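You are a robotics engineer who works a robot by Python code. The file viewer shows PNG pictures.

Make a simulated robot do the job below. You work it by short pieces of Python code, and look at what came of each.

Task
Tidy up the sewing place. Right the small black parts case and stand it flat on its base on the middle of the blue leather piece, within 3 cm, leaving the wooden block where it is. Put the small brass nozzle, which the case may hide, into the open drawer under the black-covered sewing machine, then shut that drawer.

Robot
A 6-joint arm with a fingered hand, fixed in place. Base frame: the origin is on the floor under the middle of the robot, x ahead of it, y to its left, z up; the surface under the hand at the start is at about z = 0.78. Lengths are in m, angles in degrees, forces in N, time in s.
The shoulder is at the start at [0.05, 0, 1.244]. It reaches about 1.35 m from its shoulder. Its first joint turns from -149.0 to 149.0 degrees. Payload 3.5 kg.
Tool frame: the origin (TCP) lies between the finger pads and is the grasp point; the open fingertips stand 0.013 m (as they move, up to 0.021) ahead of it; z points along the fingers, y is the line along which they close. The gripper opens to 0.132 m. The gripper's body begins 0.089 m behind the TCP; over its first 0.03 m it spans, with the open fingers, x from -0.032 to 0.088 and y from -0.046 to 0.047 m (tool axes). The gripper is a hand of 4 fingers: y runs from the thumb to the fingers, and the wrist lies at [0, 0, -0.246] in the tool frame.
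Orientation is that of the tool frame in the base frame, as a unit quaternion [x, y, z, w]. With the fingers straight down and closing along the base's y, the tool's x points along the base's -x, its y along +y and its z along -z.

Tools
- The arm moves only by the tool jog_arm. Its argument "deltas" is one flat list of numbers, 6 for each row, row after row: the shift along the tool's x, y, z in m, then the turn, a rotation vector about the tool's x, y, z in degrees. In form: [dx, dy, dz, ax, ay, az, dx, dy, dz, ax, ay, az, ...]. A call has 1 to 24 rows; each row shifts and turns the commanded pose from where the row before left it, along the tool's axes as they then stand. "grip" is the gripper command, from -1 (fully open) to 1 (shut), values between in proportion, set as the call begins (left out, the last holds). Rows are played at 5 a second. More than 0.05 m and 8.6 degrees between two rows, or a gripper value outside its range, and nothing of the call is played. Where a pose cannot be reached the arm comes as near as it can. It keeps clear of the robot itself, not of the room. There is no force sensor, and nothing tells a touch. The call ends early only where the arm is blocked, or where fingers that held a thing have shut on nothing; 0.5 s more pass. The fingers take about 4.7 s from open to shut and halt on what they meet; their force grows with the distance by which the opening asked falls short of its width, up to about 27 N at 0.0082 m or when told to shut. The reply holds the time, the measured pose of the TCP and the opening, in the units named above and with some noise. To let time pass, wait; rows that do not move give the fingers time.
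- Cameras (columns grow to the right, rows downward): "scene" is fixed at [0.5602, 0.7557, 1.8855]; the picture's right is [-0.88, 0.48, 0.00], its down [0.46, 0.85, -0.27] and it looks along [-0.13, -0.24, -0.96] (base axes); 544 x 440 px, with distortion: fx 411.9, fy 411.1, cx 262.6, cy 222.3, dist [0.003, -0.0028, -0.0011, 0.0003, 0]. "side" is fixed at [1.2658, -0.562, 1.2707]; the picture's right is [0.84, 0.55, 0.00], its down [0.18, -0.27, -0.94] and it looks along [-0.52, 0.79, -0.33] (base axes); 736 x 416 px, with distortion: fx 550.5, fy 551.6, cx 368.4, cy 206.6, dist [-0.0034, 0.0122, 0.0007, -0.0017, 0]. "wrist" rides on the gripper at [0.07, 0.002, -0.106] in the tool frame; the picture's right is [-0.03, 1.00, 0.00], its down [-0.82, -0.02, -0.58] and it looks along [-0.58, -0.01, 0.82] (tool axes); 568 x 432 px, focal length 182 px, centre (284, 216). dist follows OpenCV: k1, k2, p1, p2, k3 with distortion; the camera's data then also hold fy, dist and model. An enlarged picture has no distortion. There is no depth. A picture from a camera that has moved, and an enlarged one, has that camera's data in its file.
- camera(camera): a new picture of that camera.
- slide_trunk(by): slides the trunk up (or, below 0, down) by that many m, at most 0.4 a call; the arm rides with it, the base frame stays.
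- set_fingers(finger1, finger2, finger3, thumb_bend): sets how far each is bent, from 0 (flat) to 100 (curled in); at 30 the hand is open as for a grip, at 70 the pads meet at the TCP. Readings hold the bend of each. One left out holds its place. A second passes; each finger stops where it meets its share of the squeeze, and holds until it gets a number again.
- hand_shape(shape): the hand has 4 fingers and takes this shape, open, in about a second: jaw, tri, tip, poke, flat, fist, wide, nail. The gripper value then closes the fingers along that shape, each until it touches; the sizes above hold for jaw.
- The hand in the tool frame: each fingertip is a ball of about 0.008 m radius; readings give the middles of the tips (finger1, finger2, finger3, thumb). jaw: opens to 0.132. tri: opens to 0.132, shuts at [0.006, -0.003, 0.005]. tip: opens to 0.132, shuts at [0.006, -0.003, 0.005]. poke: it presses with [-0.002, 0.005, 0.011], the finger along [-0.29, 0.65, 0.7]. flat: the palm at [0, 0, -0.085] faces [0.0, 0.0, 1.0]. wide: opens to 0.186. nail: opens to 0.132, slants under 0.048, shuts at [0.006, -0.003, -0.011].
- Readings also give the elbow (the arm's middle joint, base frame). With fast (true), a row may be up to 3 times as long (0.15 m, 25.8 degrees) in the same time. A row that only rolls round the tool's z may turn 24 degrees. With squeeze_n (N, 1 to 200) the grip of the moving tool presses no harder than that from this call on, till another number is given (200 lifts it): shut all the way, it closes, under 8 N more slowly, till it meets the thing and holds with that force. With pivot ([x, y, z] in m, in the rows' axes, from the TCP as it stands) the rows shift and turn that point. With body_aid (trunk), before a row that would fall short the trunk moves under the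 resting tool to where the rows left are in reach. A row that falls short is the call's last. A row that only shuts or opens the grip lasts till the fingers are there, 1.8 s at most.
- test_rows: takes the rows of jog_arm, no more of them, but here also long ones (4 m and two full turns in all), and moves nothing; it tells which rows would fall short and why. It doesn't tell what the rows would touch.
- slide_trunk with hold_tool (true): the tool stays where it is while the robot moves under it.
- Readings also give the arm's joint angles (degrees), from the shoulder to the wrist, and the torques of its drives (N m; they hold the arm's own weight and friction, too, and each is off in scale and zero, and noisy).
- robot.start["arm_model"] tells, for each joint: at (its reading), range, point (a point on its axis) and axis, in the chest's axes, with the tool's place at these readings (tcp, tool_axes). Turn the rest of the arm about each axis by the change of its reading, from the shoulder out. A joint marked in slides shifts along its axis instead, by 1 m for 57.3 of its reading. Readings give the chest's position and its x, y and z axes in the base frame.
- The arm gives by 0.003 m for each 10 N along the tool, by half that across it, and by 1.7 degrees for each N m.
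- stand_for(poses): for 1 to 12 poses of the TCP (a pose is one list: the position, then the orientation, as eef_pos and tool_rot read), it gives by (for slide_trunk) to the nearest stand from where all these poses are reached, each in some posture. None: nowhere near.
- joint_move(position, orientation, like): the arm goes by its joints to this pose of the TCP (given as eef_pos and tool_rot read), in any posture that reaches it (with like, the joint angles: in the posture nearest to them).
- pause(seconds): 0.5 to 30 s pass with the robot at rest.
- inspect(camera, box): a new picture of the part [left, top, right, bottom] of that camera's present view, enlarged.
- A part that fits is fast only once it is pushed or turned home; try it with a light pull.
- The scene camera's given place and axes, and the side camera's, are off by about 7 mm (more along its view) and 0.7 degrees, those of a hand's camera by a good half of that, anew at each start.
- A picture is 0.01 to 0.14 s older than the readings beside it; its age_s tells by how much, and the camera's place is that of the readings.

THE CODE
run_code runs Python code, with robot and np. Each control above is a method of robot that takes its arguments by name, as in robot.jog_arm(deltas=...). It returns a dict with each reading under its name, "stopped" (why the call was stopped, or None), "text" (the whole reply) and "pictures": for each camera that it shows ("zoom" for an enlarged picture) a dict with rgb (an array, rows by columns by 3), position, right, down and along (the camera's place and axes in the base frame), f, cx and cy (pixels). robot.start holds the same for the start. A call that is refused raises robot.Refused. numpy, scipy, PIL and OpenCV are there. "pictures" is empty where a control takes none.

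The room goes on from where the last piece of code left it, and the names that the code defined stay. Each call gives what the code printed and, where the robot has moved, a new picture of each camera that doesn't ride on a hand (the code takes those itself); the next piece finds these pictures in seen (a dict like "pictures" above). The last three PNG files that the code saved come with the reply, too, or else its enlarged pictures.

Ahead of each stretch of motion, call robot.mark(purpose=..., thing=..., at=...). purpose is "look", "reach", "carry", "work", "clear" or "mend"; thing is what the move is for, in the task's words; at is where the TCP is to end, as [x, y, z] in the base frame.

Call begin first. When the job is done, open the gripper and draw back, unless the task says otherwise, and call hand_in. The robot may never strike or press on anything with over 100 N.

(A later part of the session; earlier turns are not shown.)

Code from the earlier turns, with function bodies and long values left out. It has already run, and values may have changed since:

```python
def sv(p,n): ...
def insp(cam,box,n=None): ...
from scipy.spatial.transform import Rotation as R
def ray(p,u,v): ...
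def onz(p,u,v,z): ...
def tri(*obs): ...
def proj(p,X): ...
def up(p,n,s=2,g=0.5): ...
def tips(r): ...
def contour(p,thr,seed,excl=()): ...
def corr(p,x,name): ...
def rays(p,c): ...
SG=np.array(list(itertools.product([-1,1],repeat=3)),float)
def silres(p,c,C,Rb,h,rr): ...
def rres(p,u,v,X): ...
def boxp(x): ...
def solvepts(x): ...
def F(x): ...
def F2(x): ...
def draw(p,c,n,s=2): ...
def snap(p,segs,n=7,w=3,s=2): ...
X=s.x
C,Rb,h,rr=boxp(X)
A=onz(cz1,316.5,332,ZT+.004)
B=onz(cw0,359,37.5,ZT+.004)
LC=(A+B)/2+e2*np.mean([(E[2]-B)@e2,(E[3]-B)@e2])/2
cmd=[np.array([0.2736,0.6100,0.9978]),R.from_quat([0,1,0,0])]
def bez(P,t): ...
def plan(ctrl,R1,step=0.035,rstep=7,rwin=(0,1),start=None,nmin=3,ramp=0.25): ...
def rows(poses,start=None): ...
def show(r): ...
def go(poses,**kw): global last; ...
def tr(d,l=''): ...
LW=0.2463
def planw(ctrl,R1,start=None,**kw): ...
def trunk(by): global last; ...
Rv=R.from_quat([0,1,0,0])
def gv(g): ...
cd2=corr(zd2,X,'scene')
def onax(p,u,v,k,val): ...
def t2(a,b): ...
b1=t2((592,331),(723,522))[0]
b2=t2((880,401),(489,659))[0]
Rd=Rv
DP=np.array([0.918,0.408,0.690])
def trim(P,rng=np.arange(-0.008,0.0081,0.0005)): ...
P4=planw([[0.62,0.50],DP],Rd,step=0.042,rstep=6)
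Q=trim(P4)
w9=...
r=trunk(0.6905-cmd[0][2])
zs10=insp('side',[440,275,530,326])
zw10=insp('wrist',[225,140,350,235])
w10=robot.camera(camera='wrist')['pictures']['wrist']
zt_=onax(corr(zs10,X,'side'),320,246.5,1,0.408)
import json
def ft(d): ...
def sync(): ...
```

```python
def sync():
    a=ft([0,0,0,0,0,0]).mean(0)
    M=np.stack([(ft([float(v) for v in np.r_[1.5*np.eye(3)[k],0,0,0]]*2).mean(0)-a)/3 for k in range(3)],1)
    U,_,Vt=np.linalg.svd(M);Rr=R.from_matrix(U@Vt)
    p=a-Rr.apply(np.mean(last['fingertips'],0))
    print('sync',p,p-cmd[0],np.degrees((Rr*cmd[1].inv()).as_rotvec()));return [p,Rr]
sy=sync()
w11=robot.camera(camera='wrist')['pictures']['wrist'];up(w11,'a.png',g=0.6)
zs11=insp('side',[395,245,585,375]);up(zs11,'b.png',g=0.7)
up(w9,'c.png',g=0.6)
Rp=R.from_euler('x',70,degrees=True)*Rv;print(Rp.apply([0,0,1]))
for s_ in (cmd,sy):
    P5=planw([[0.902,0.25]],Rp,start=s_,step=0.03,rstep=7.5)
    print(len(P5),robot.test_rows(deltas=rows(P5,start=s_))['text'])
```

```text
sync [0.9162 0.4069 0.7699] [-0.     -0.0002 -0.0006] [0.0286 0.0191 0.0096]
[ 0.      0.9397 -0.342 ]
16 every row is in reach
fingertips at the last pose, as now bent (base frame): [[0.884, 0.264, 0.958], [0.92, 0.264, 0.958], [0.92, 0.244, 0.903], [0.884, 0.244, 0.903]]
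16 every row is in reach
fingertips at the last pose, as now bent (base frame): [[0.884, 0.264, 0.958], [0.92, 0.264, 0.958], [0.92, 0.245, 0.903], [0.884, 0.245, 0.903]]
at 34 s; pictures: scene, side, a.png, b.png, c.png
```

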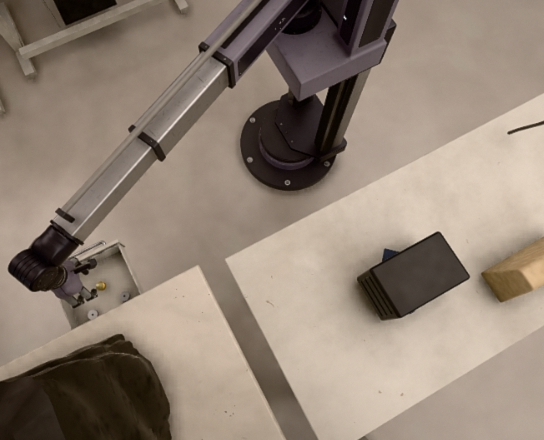

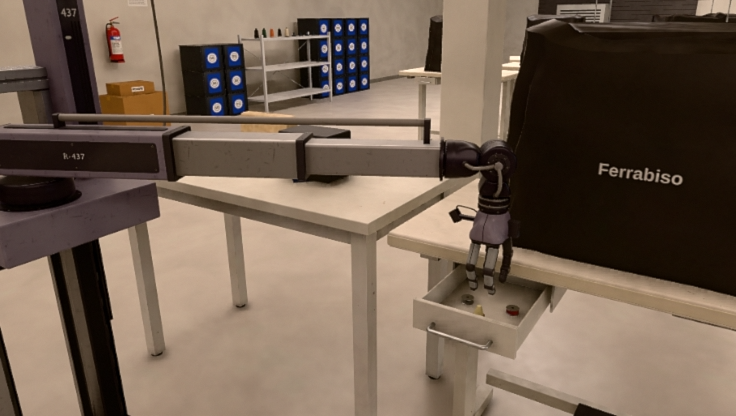

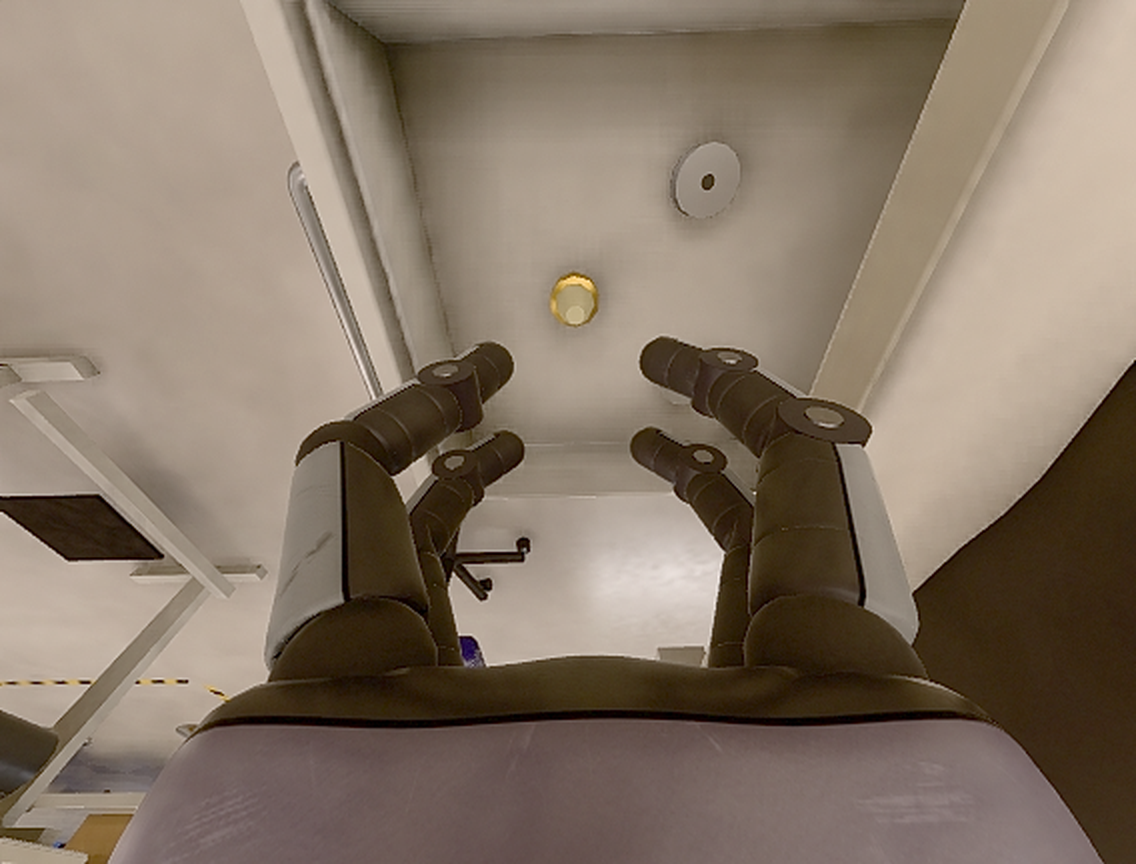

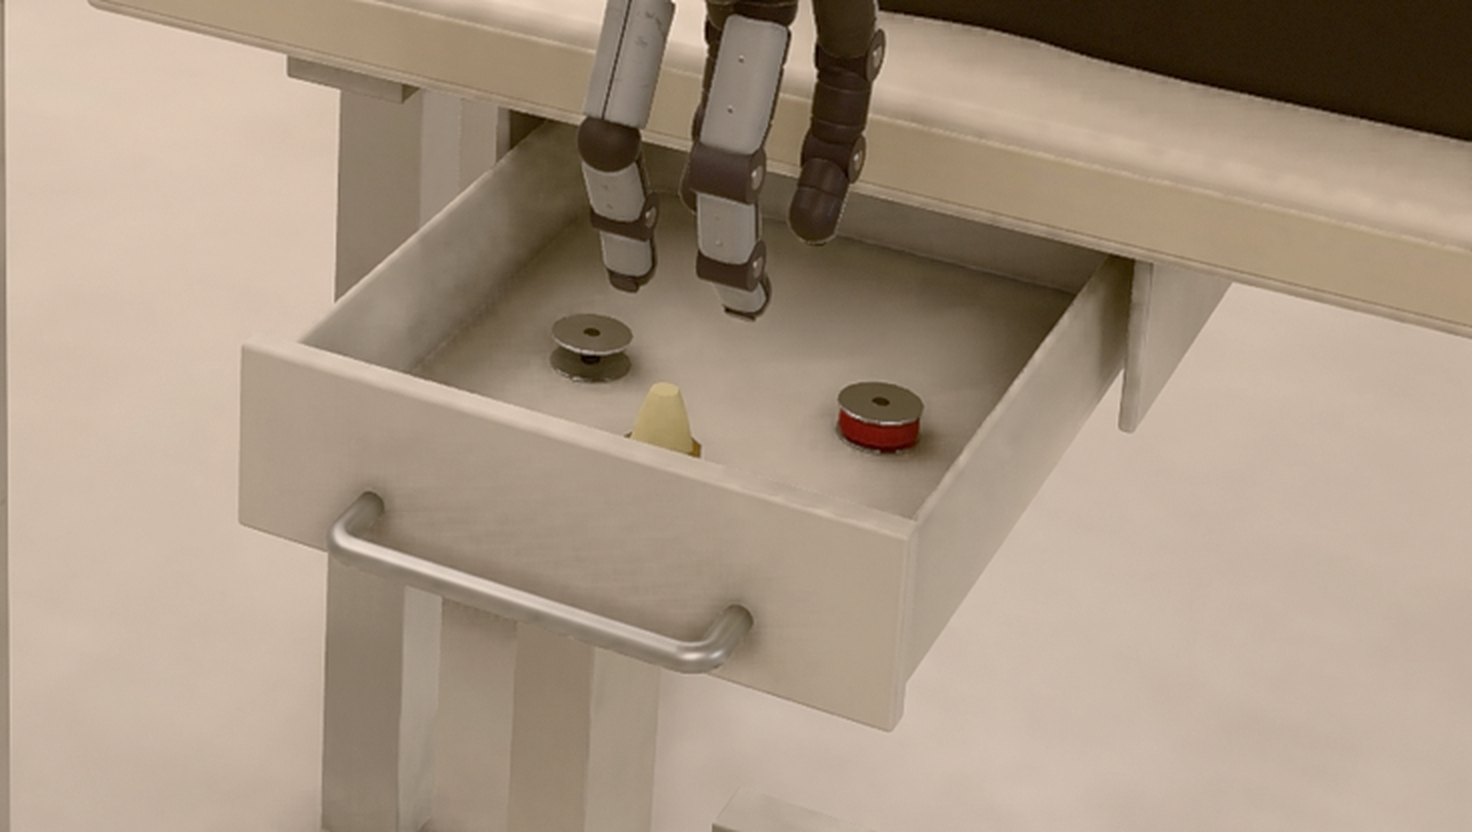

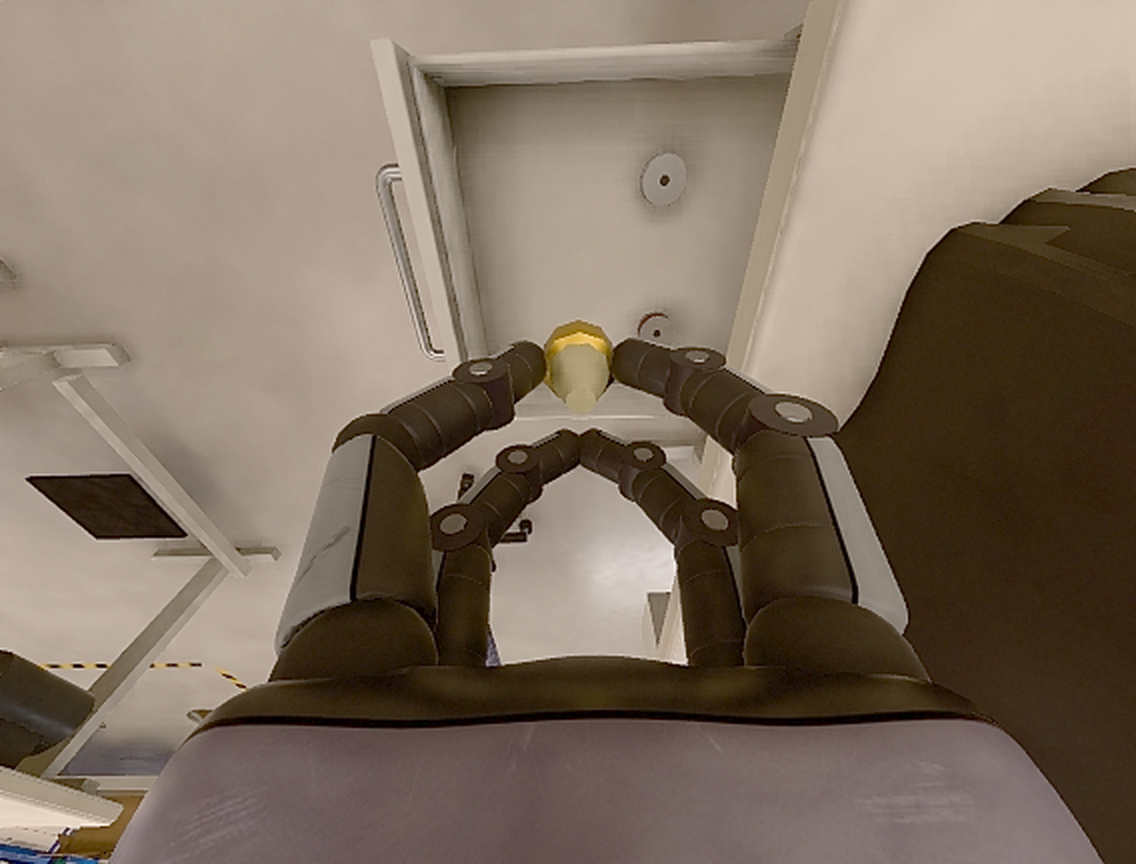

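```python
cmd[:]=sy
robot.mark(purpose='reach',thing='drawer',at=[0.902,0.25,0.698])
r=go(P5,grip=1,squeeze_n=20)
if not r['stopped'] and np.linalg.norm(np.array(r['eef_pos'])-cmd[0])<0.005:
    r=trunk(0.698-cmd[0][2]);print(r['text'])
    w12=robot.camera(camera='wrist')['pictures']['wrist'];up(w12,'a.png',g=0.7)
    zs12=insp('side',[395,245,585,375]);up(zs12,'b.png',g=0.7)
    zw12=insp('wrist',[210,90,360,240]);up(zw12,'c.png',g=0.7)
    print(proj(corr(zw12,X,'wrist'),np.array([[x,0.290,0.6935] for x in (0.86,0.884,0.92)]))*2)
    print(proj(corr(zs12,X,'side'),tips(r))*2)
```

```text
t 37.2 pos [0.9019, 0.2487, 0.9338] err [-0.0001 -0.0013  0.0018] rot err [-0.1098  0.0938  0.0657] gap 0.0 stopped None
trunk t 40.1 pos [0.9001, 0.2499, 0.6989] err [-0.0019 -0.0001  0.0009] gap 0.0001 stopped None tq [0.39, -0.08, 0.25, 0.25, 1.19, -0.02, 0.06]
t: 40.1
eef_pos: [0.9001, 0.2499, 0.6989]
tool_rot: [0.0, 0.819, 0.574, 0.0]
finger_gap: 0.0001
shape: wide
bend: [71.0, 71.0, 71.0, 71.0]
fingertips: [[0.0182, 0.0067, 0.0059], [-0.0173, 0.0066, 0.0033], [-0.0179, -0.0065, 0.0048], [0.0173, -0.0063, 0.0038]]
joint angles: [-1.2, 0.0, 10.7, 10.6, 70.1, -89.0, -89.6]
joint torques: [0.39, -0.08, 0.25, 0.25, 1.19, -0.02, 0.06]
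elbow: [0.7989, 0.0174, 0.781]
trunk travel left (down, up): [-0.447, 0.523]
chest position: [0.0002, -0.0003, 0.7828]
chest axes: [[1.0, 0.0, 0.0], [0.0, 1.0, 0.0], [0.0, 0.0, 1.0]]
[[651.2782 230.1413]
 [647.7509 407.9723]
 [643.508  621.8821]]
[[402.898  602.1914]
 [511.3165 640.6527]
 [506.7647 685.0686]
 [394.5307 647.6373]]
at 40 s; pictures: scene, side, a.png, b.png, c.png
```

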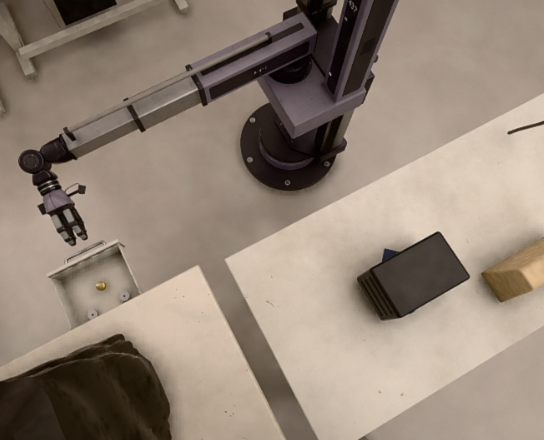

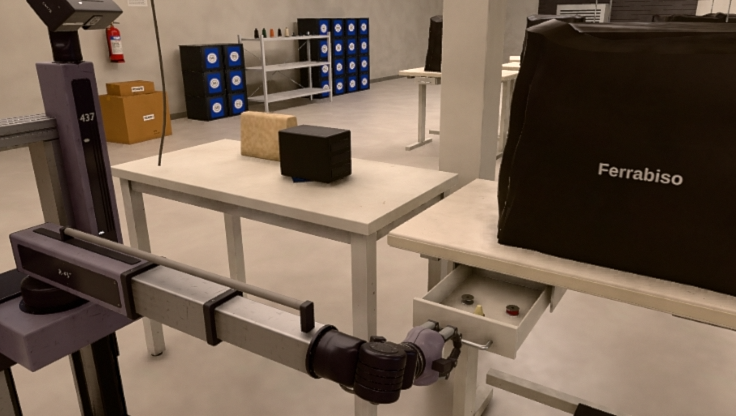

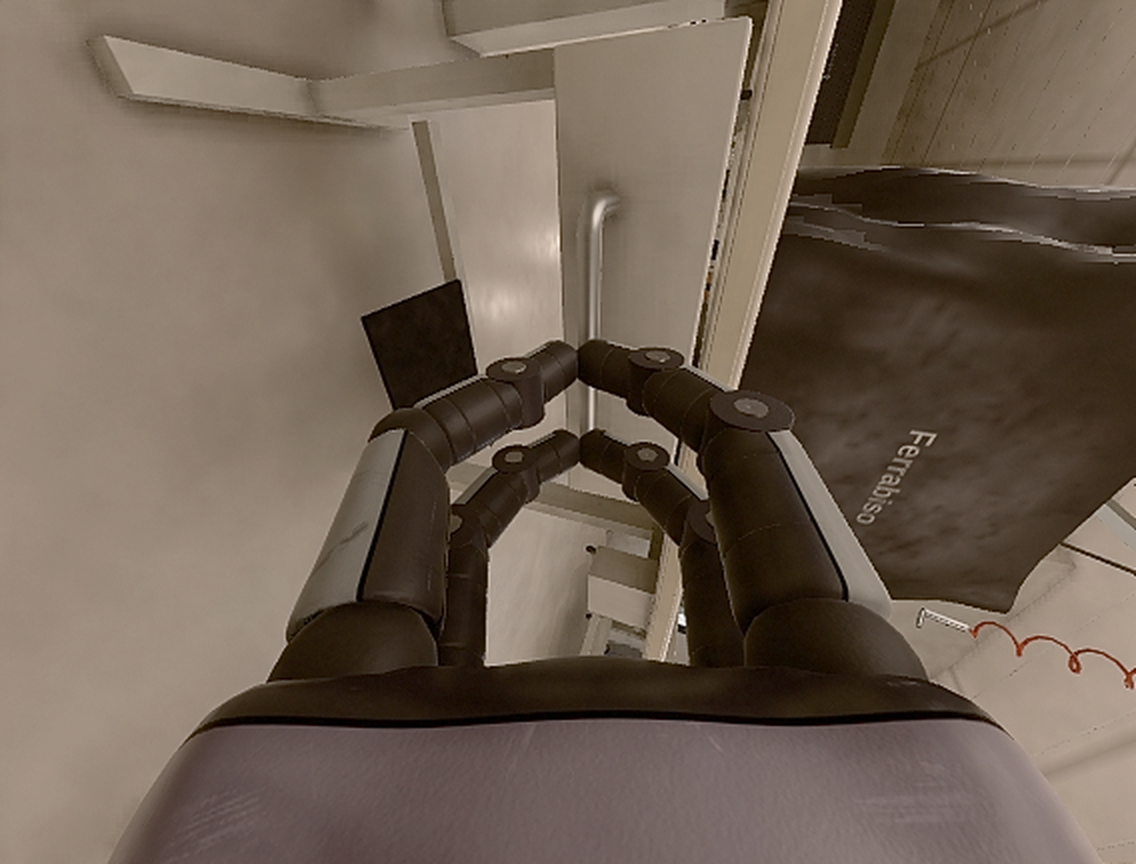

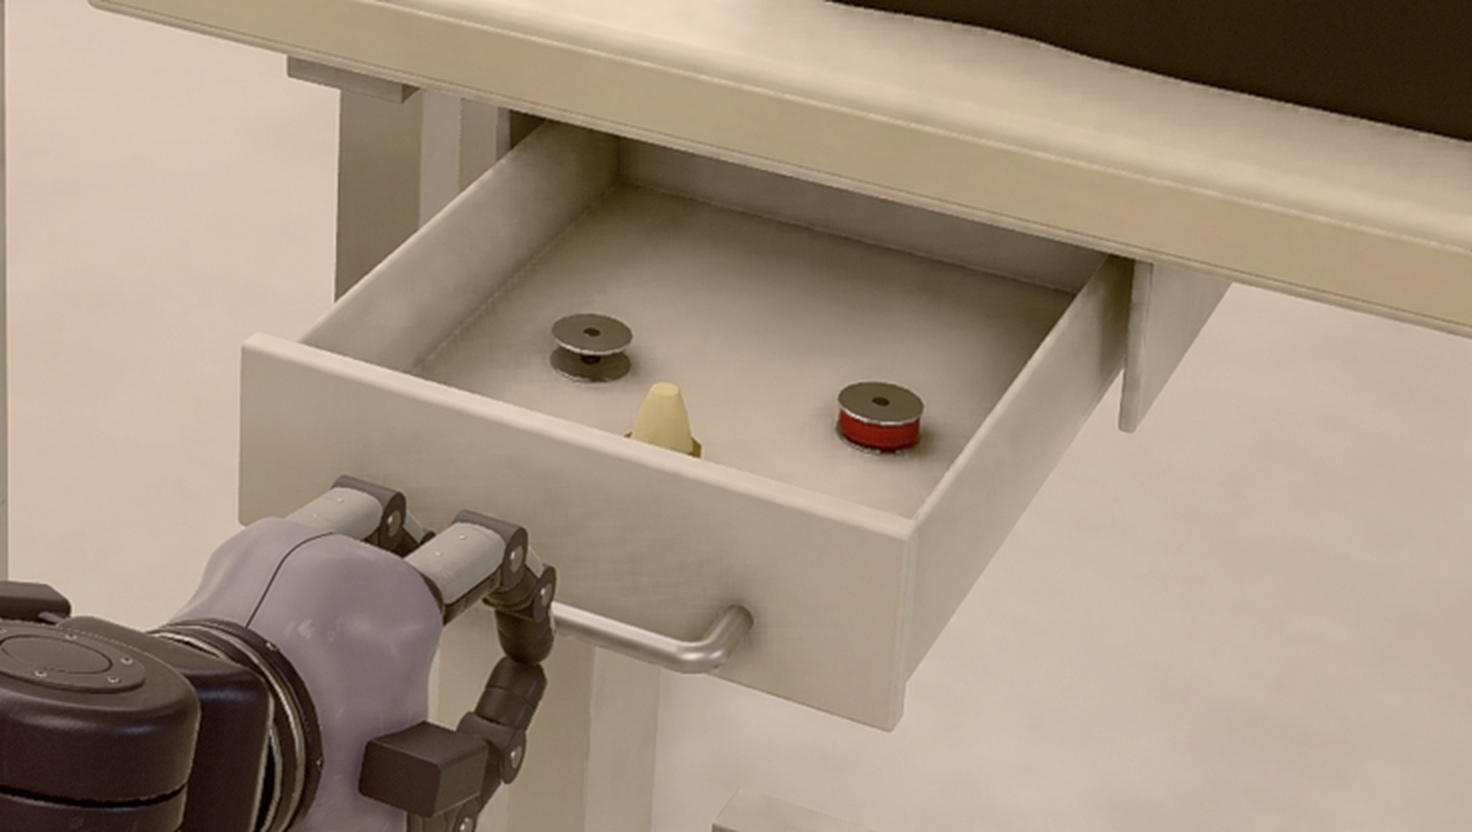

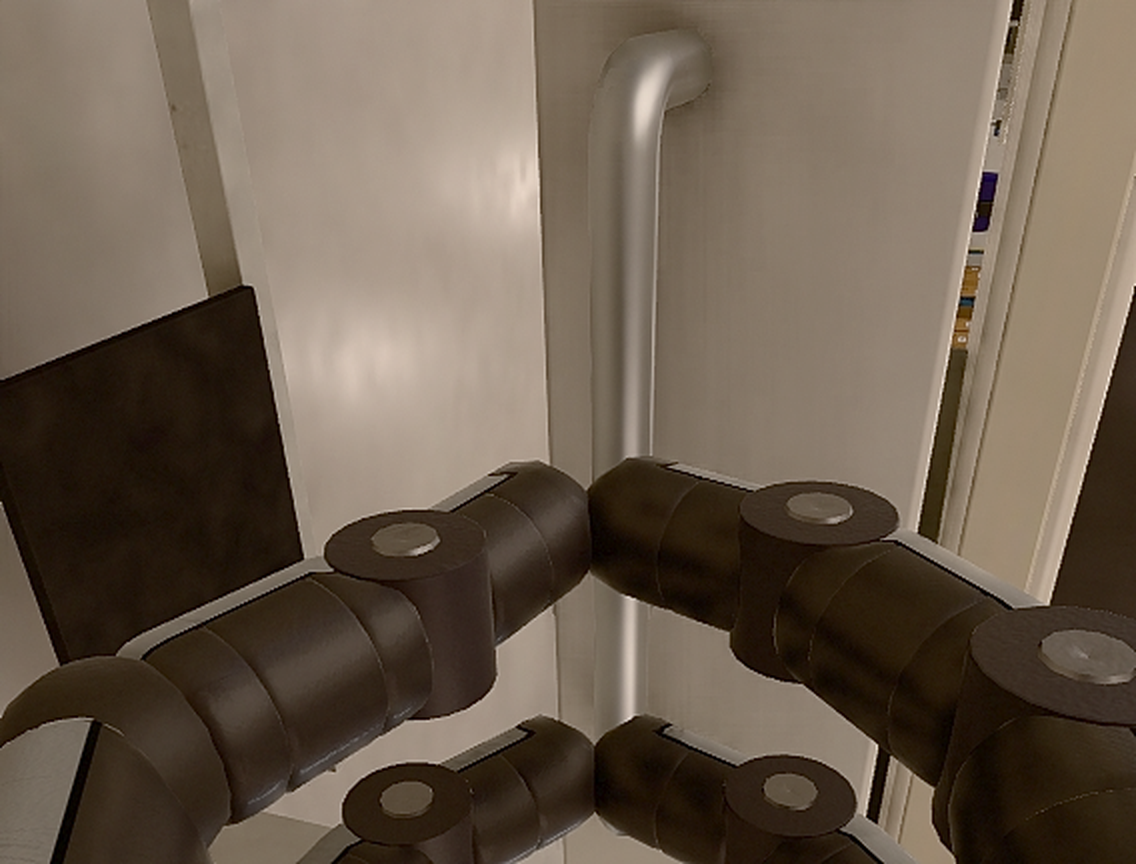

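```python
def yzline(obs):
    A=[];b=[]
    for p,u,v in obs:
        o,d=ray(p,u/2-.25,v/2-.25);n=np.array([-d[2],d[1]]);n/=np.linalg.norm(n);A.append(n);b.append(n@o[1:])
    A=np.array(A);s=np.linalg.lstsq(A,np.array(b),rcond=None)[0];return s,A@s-b
cs12=corr(zs12,X,'side');cw12=corr(zw12,X,'wrist')
print(yzline([(cs12,600,633),(cd2,430,187)]),yzline([(cw12,624,300),(cd2,430,187)]),yzline([(cs12,600,633),(cd2,430,187),(cw12,624,300),(corr(w9,X,'wrist'),402,260)]))
print('tips meet',proj(cw12,tips(last)[[0,3]].mean(0))*2,proj(cw12,tips(last)[[1,2]].mean(0))*2)
print('housing R bottom front',tri((cs12,1120/2,429/2),(corr(w9,X,'wrist'),690/2,419/2)))
print('housing L bottom front',[onz(corr(w9,X,'wrist'),783/2,37/2,z) for z in (0.665,0.67,0.675)],'R',[onz(cs12,1134/2,432/2,z) for z in (0.665,0.67,0.675)])
zh=insp('scene',[45,215,115,272]);draw(zh,proj(corr(zh,X,'scene'),tips(last)),'a.png')
zh2=insp('side',[435,325,505,365]);draw(zh2,proj(corr(zh2,X,'side'),tips(last)),'b.png')
zh3=insp('side',[395,62,450,93]);up(zh3,'c.png',g=0.8)
```

```text
(array([0.2885, 0.6931]), array([-0., -0.])) (array([0.2874, 0.6905]), array([-0., -0.])) (array([0.288 , 0.6917]), array([-0.0014,  0.0001,  0.0014,  0.0003]))
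tips meet [598.1136 492.5205] [599.1803 736.7656]
housing R bottom front (array([1.0262, 0.5059, 0.6891]), array([0.0069, 0.0069]))
housing L bottom front [array([0.7861, 0.5312, 0.665 ]), array([0.7871, 0.5291, 0.67  ]), array([0.7881, 0.527 , 0.675 ])] R [array([1.0182, 0.539 , 0.665 ]), array([1.0202, 0.53  , 0.67  ]), array([1.0223, 0.5209, 0.675 ])]
at 40 s; pictures: a.png, b.png, c.png
```

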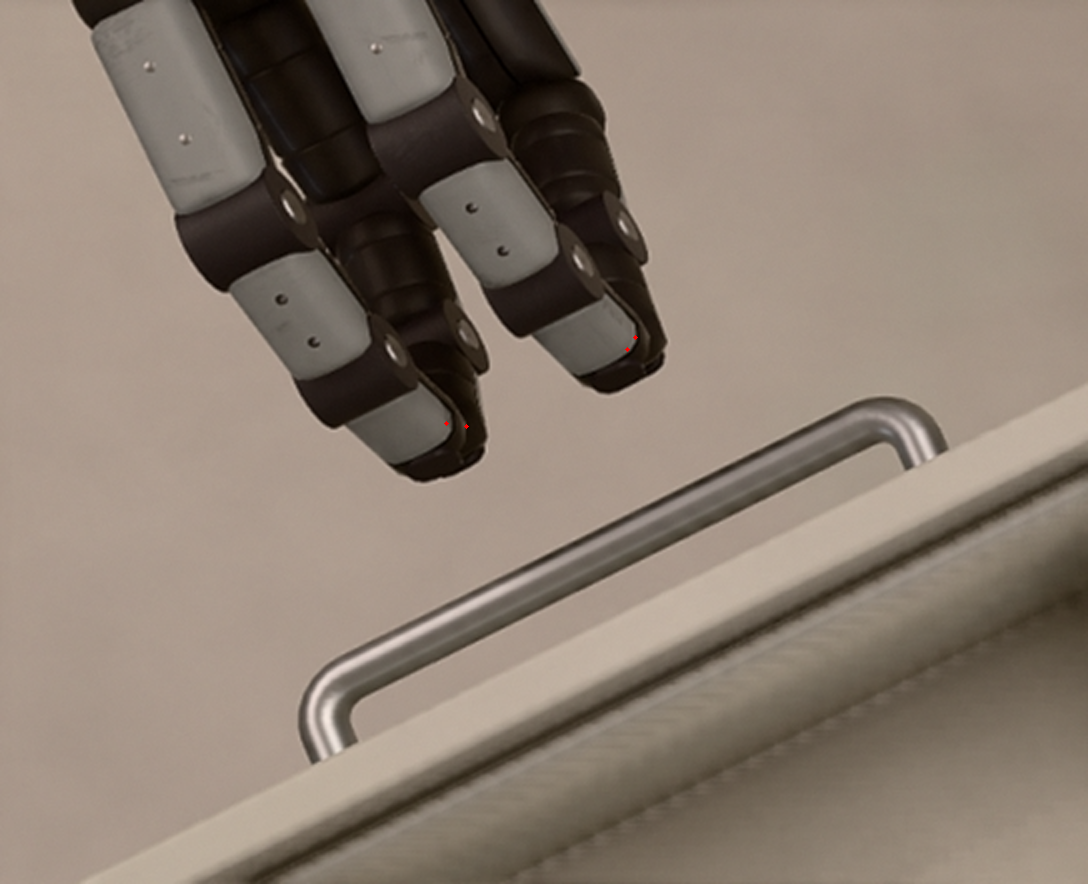

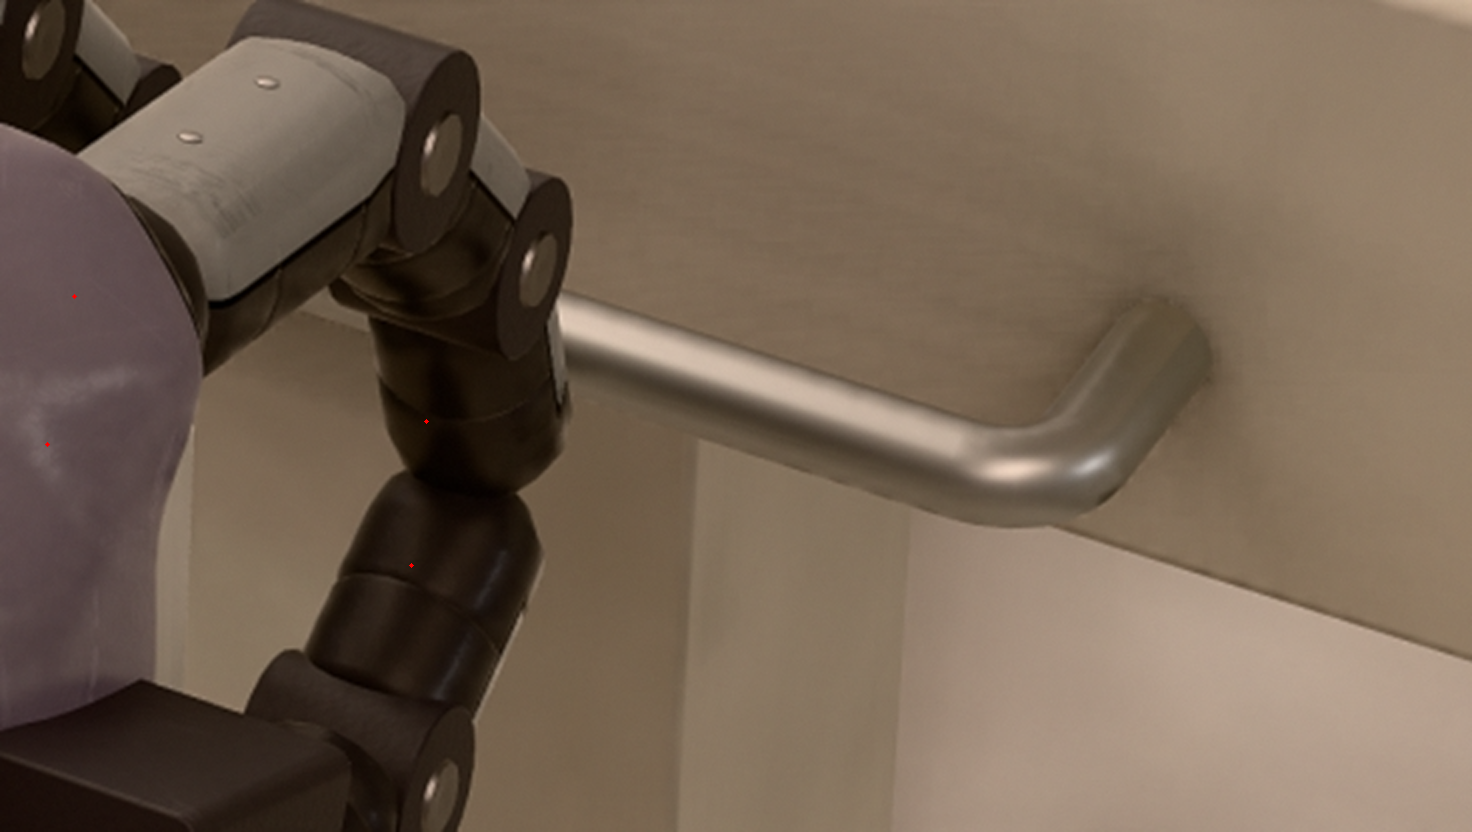

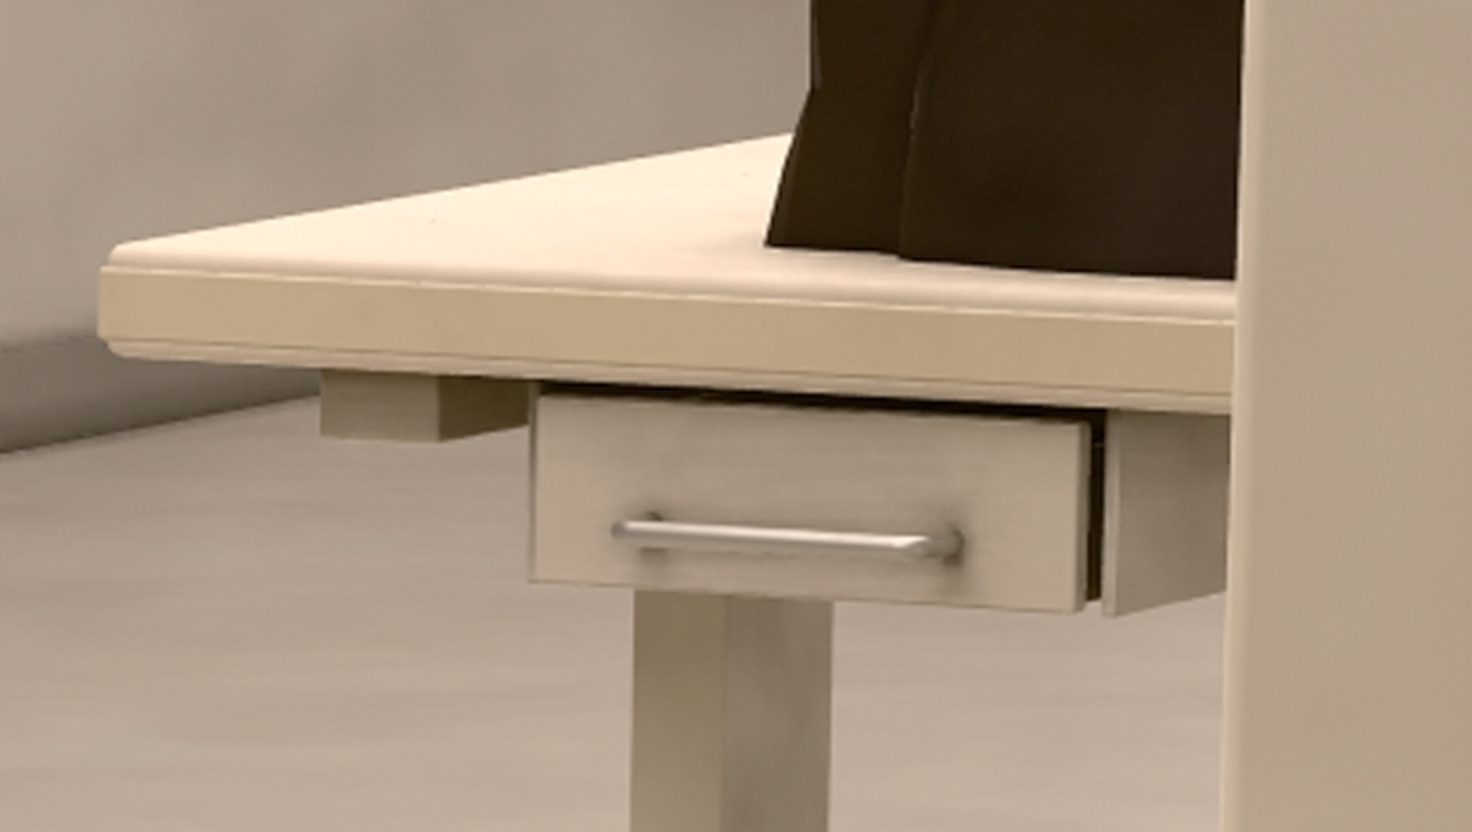

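```python
cmd[:]=sync()
steps=np.array([6,10,10,12,16,20,20,20,20,20,20,16,12,8,5,3])/1000
p0,R0=cmd;wz=p0[2]-LW*R0.apply([0,0,1])[2]
P6=[]
for i,y in enumerate(np.cumsum(steps)):
    Rr=R.from_euler('x',-0.4*min(1,(i+1)/2),degrees=True)*R0
    P6.append((np.array([p0[0],p0[1]+y,wz+LW*Rr.apply([0,0,1])[2]]),Rr))
t_=robot.test_rows(deltas=rows(P6))['text'];print(t_)
if t_.startswith('every'):
    robot.mark(purpose='work',thing='drawer',at=[0.902,0.472,0.696])
    r=go(P6);print(r['text'])
    zs13=insp('side',[440,245,580,325]);up(zs13,'a.png',g=0.7)
    w13=robot.camera(camera='wrist')['pictures']['wrist'];up(w13,'b.png',g=0.7)
    for tv in (0.19,0.195,0.2,0.205):print(tv,(proj(corr(zs13,X,'side'),np.array([[1.0108,0.316+tv,0.6731]]))+.25)*2)
```

```text
sync [0.9011 0.2498 0.6989] [-0.0009 -0.0002  0.0009] [ 0.0936  0.0209 -0.0009]
every row is in reach
fingertips at the last pose, as now bent (base frame): [[0.883, 0.475, 0.702], [0.919, 0.474, 0.702], [0.919, 0.471, 0.689], [0.883, 0.47, 0.69]]
t 43.7 pos [0.9012, 0.4683, 0.6961] err [ 0.0001  0.0005 -0.0012] rot err [-0.2163  0.1671  0.132 ] gap 0.0 stopped None
t: 43.7
eef_pos: [0.9012, 0.4683, 0.6961]
tool_rot: [0.0, 0.822, 0.57, -0.002]
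finger_gap: 0.0
shape: wide
bend: [70.0, 71.0, 71.0, 70.0]
fingertips: [[0.0179, 0.0068, 0.0058], [-0.0179, 0.0059, 0.0055], [-0.0178, -0.0051, 0.0059], [0.0179, -0.0054, 0.0048]]
joint angles: [-15.5, 0.0, 11.6, 11.5, 68.9, -75.7, -84.2]
joint torques: [-0.76, -0.05, 1.09, 1.07, 1.3, 0.16, 0.09]
elbow: [0.8052, 0.2099, 0.783]
joints allow a turn about the tool's z of: [250.0, -80.0]
trunk travel left (down, up): [-0.447, 0.523]
chest position: [0.0002, -0.0003, 0.783]
chest axes: [[1.0, 0.0, 0.0], [0.0, 1.0, 0.0], [0.0, 0.0, 1.0]]
0.19 [[1097.2448  727.1795]]
0.195 [[1104.4071  716.6322]]
0.2 [[1111.5213  706.1559]]
0.205 [[1118.5879  695.7497]]
at 44 s; pictures: scene, side, a.png, b.png
```

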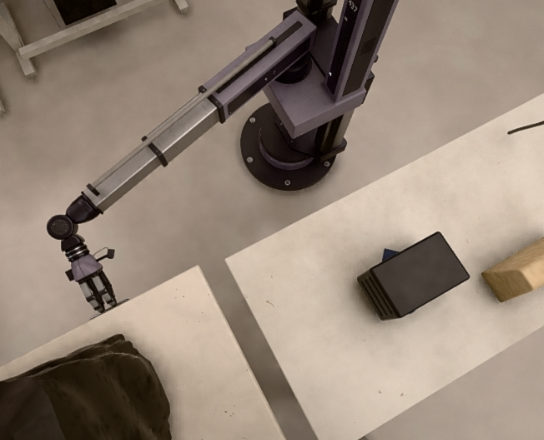

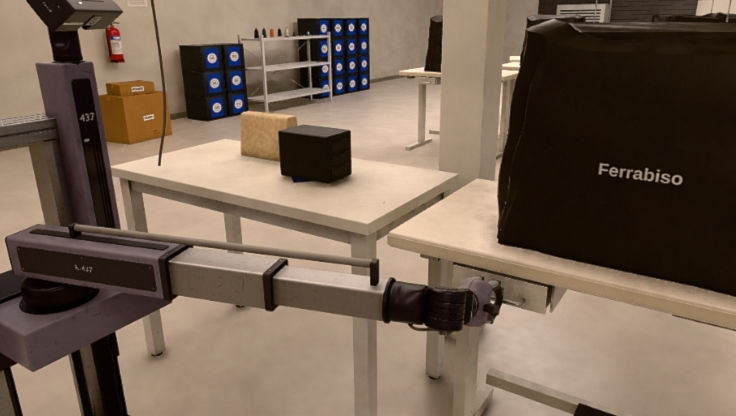

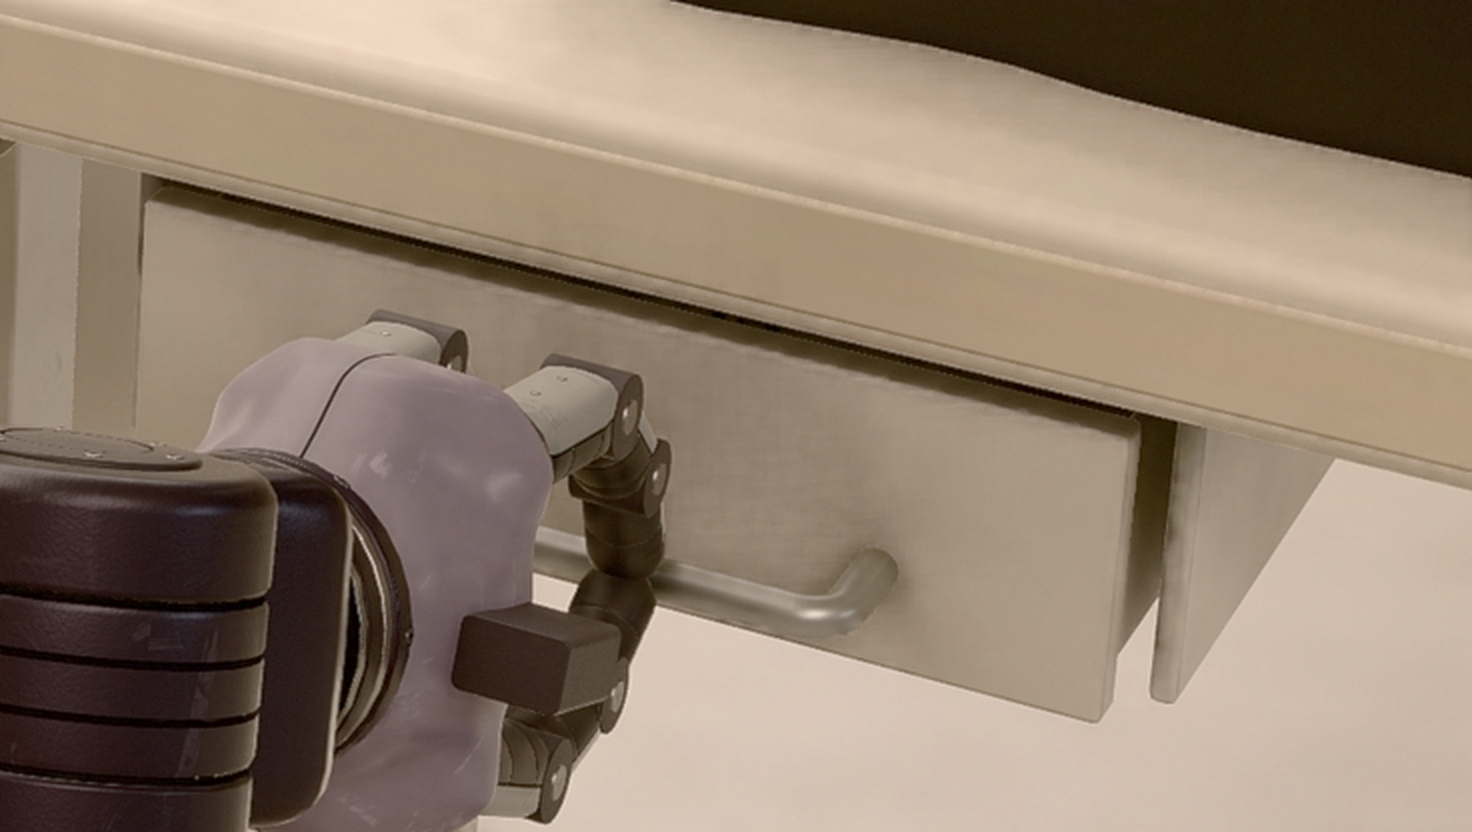

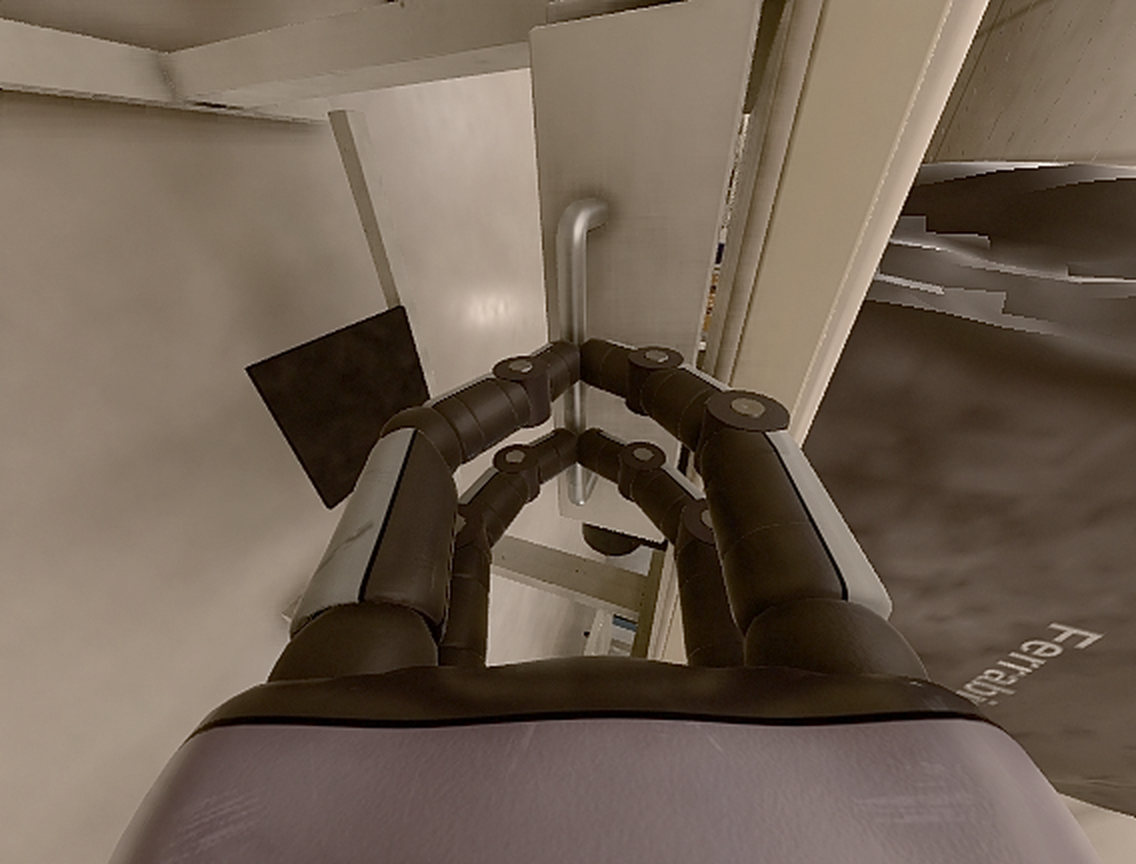

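```python
P7=[(cmd[0]+[0,y,0],cmd[1]) for y in (0.003,0.006,0.0085,0.0105)]
tr(rows(P7))
r=go(P7);print(r['text'])
zs14=insp('side',[440,245,580,325]);up(zs14,'a.png',g=0.7)
w14=robot.camera(camera='wrist')['pictures']['wrist'];up(w14,'b.png',g=0.7)
```

```text
every row is in reach
t 45.0 pos [0.9021, 0.4754, 0.6963] err [ 0.001  -0.0029 -0.001 ] rot err [-0.151   0.1101 -0.1871] gap 0.0 stopped None
t: 45.0
eef_pos: [0.9021, 0.4754, 0.6963]
tool_rot: [0.002, 0.821, 0.57, 0.0]
finger_gap: 0.0
shape: wide
bend: [70.0, 71.0, 71.0, 70.0]
fingertips: [[0.0179, 0.0068, 0.0058], [-0.0179, 0.0059, 0.0055], [-0.0178, -0.0051, 0.0059], [0.0179, -0.0054, 0.0048]]
joint angles: [-16.1, 0.0, 11.7, 11.6, 68.7, -74.9, -84.1]
joint torques: [-6.1, -0.05, 2.14, 1.88, 2.47, 0.11, -0.03]
elbow: [0.8044, 0.2186, 0.7823]
joints allow a turn about the tool's z of: [250.0, -80.0]
trunk travel left (down, up): [-0.447, 0.523]
chest position: [0.0003, -0.0004, 0.783]
chest axes: [[1.0, 0.0, -0.0002], [0.0, 1.0, 0.0002], [0.0002, -0.0002, 1.0]]
at 45 s; pictures: scene, side, a.png, b.png
```

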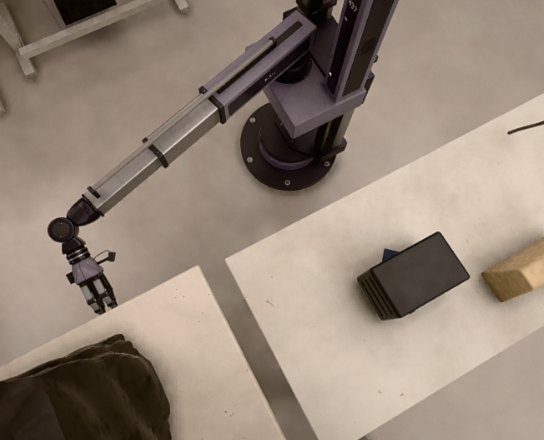

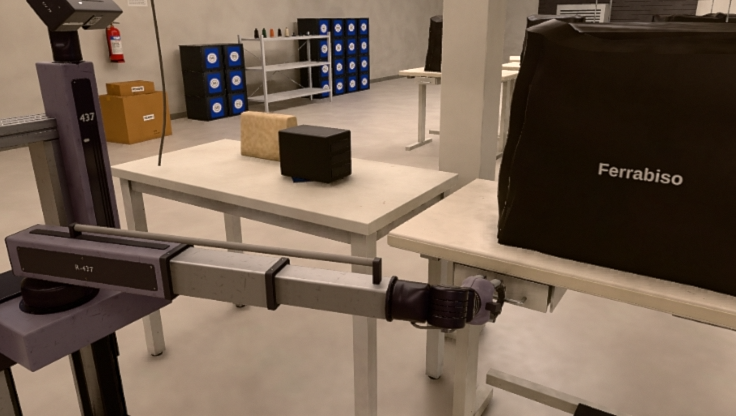

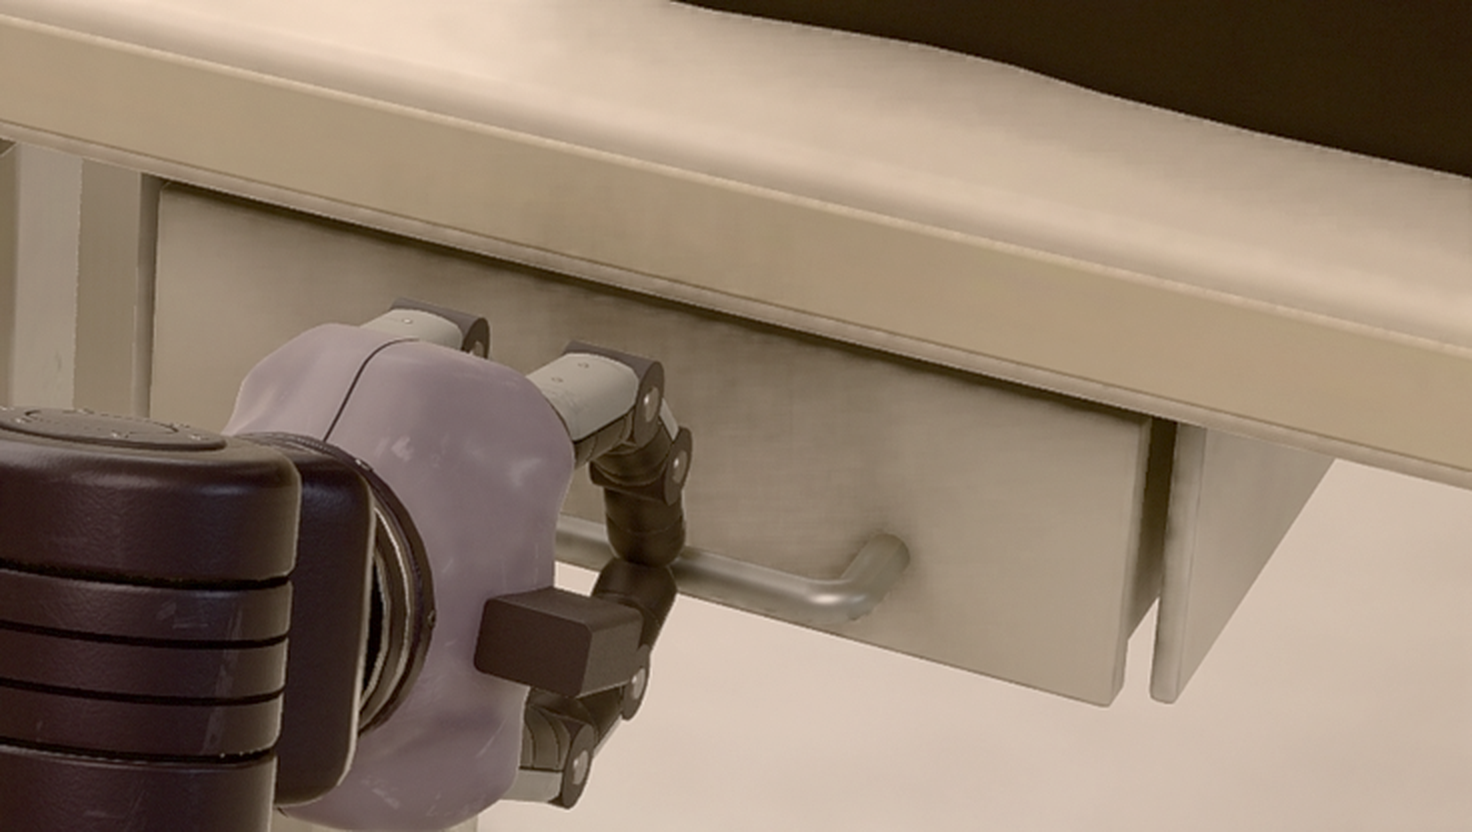

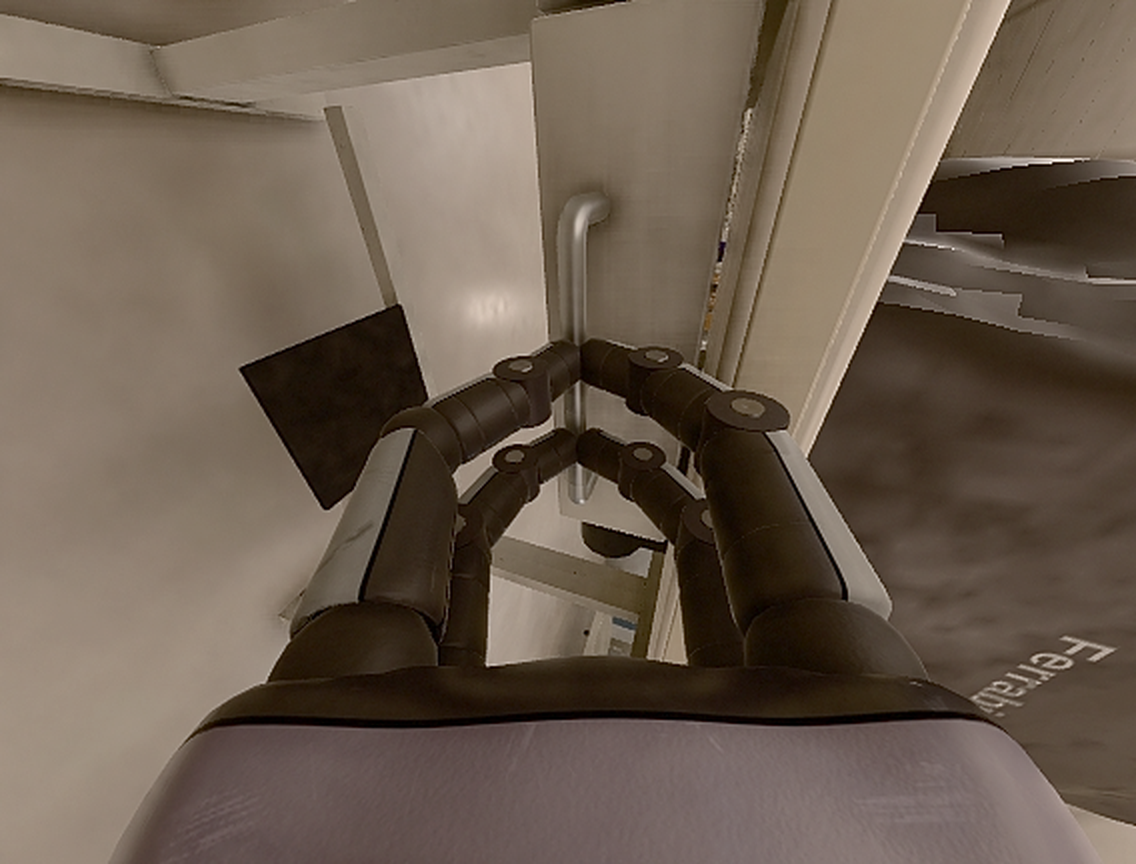

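```python
P8=planw([[cmd[0][0]-0.02,0.32]],cmd[1],step=0.025)
t_=robot.test_rows(deltas=rows(P8))['text'];print(t_)
if not t_.startswith('every'): P8=trim(P8)
robot.mark(purpose='clear',thing='drawer',at=[float(a) for a in P8[-1][0]])
r=go(P8,grip=-1);print(r['text'])
zs15=insp('side',[440,245,580,325]);up(zs15,'a.png',g=0.7)
Vt_=np.r_[LC[:2],0.7855+h[2]]+SG*h
zs16=insp('side',[230,100,380,200]);draw(zs16,proj(corr(zs16,X,'side'),np.r_[Vt_,[A,B]]),'b.png')
zc16=insp('scene',[340,200,544,350]);draw(zc16,proj(corr(zc16,X,'scene'),np.r_[Vt_,[A,B]]),'c.png')
```

```text
every row is in reach
fingertips at the last pose, as now bent (base frame): [[0.863, 0.328, 0.701], [0.899, 0.327, 0.701], [0.899, 0.324, 0.689], [0.863, 0.323, 0.691]]
t 47.1 pos [0.8799, 0.3189, 0.6975] err [-0.0012 -0.0011  0.0002] rot err [ 0.1027  0.1386 -0.0276] gap 0.1848 stopped None
t: 47.1
eef_pos: [0.8799, 0.3189, 0.6975]
tool_rot: [0.001, 0.82, 0.572, -0.001]
finger_gap: 0.1848
shape: wide
bend: [2.0, 2.0, 2.0, 0.0]
fingertips: [[0.0183, 0.1021, -0.0119], [-0.0186, 0.1021, -0.013], [-0.0179, -0.1018, -0.013], [0.0194, -0.1012, -0.0134]]
joint angles: [-6.1, 0.0, 10.2, 10.1, 69.7, -84.4, -87.8]
joint torques: [-0.53, -0.05, 0.32, 0.4, 1.18, -0.03, 0.03]
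elbow: [0.7805, 0.0771, 0.7809]
joints allow a turn about the tool's z of: [260.0, -80.0]
trunk travel left (down, up): [-0.447, 0.523]
chest position: [0.0002, -0.0003, 0.783]
chest axes: [[1.0, 0.0, 0.0], [0.0, 1.0, 0.0], [0.0, 0.0, 1.0]]
at 47 s; pictures: scene, side, a.png, b.png, c.png
```

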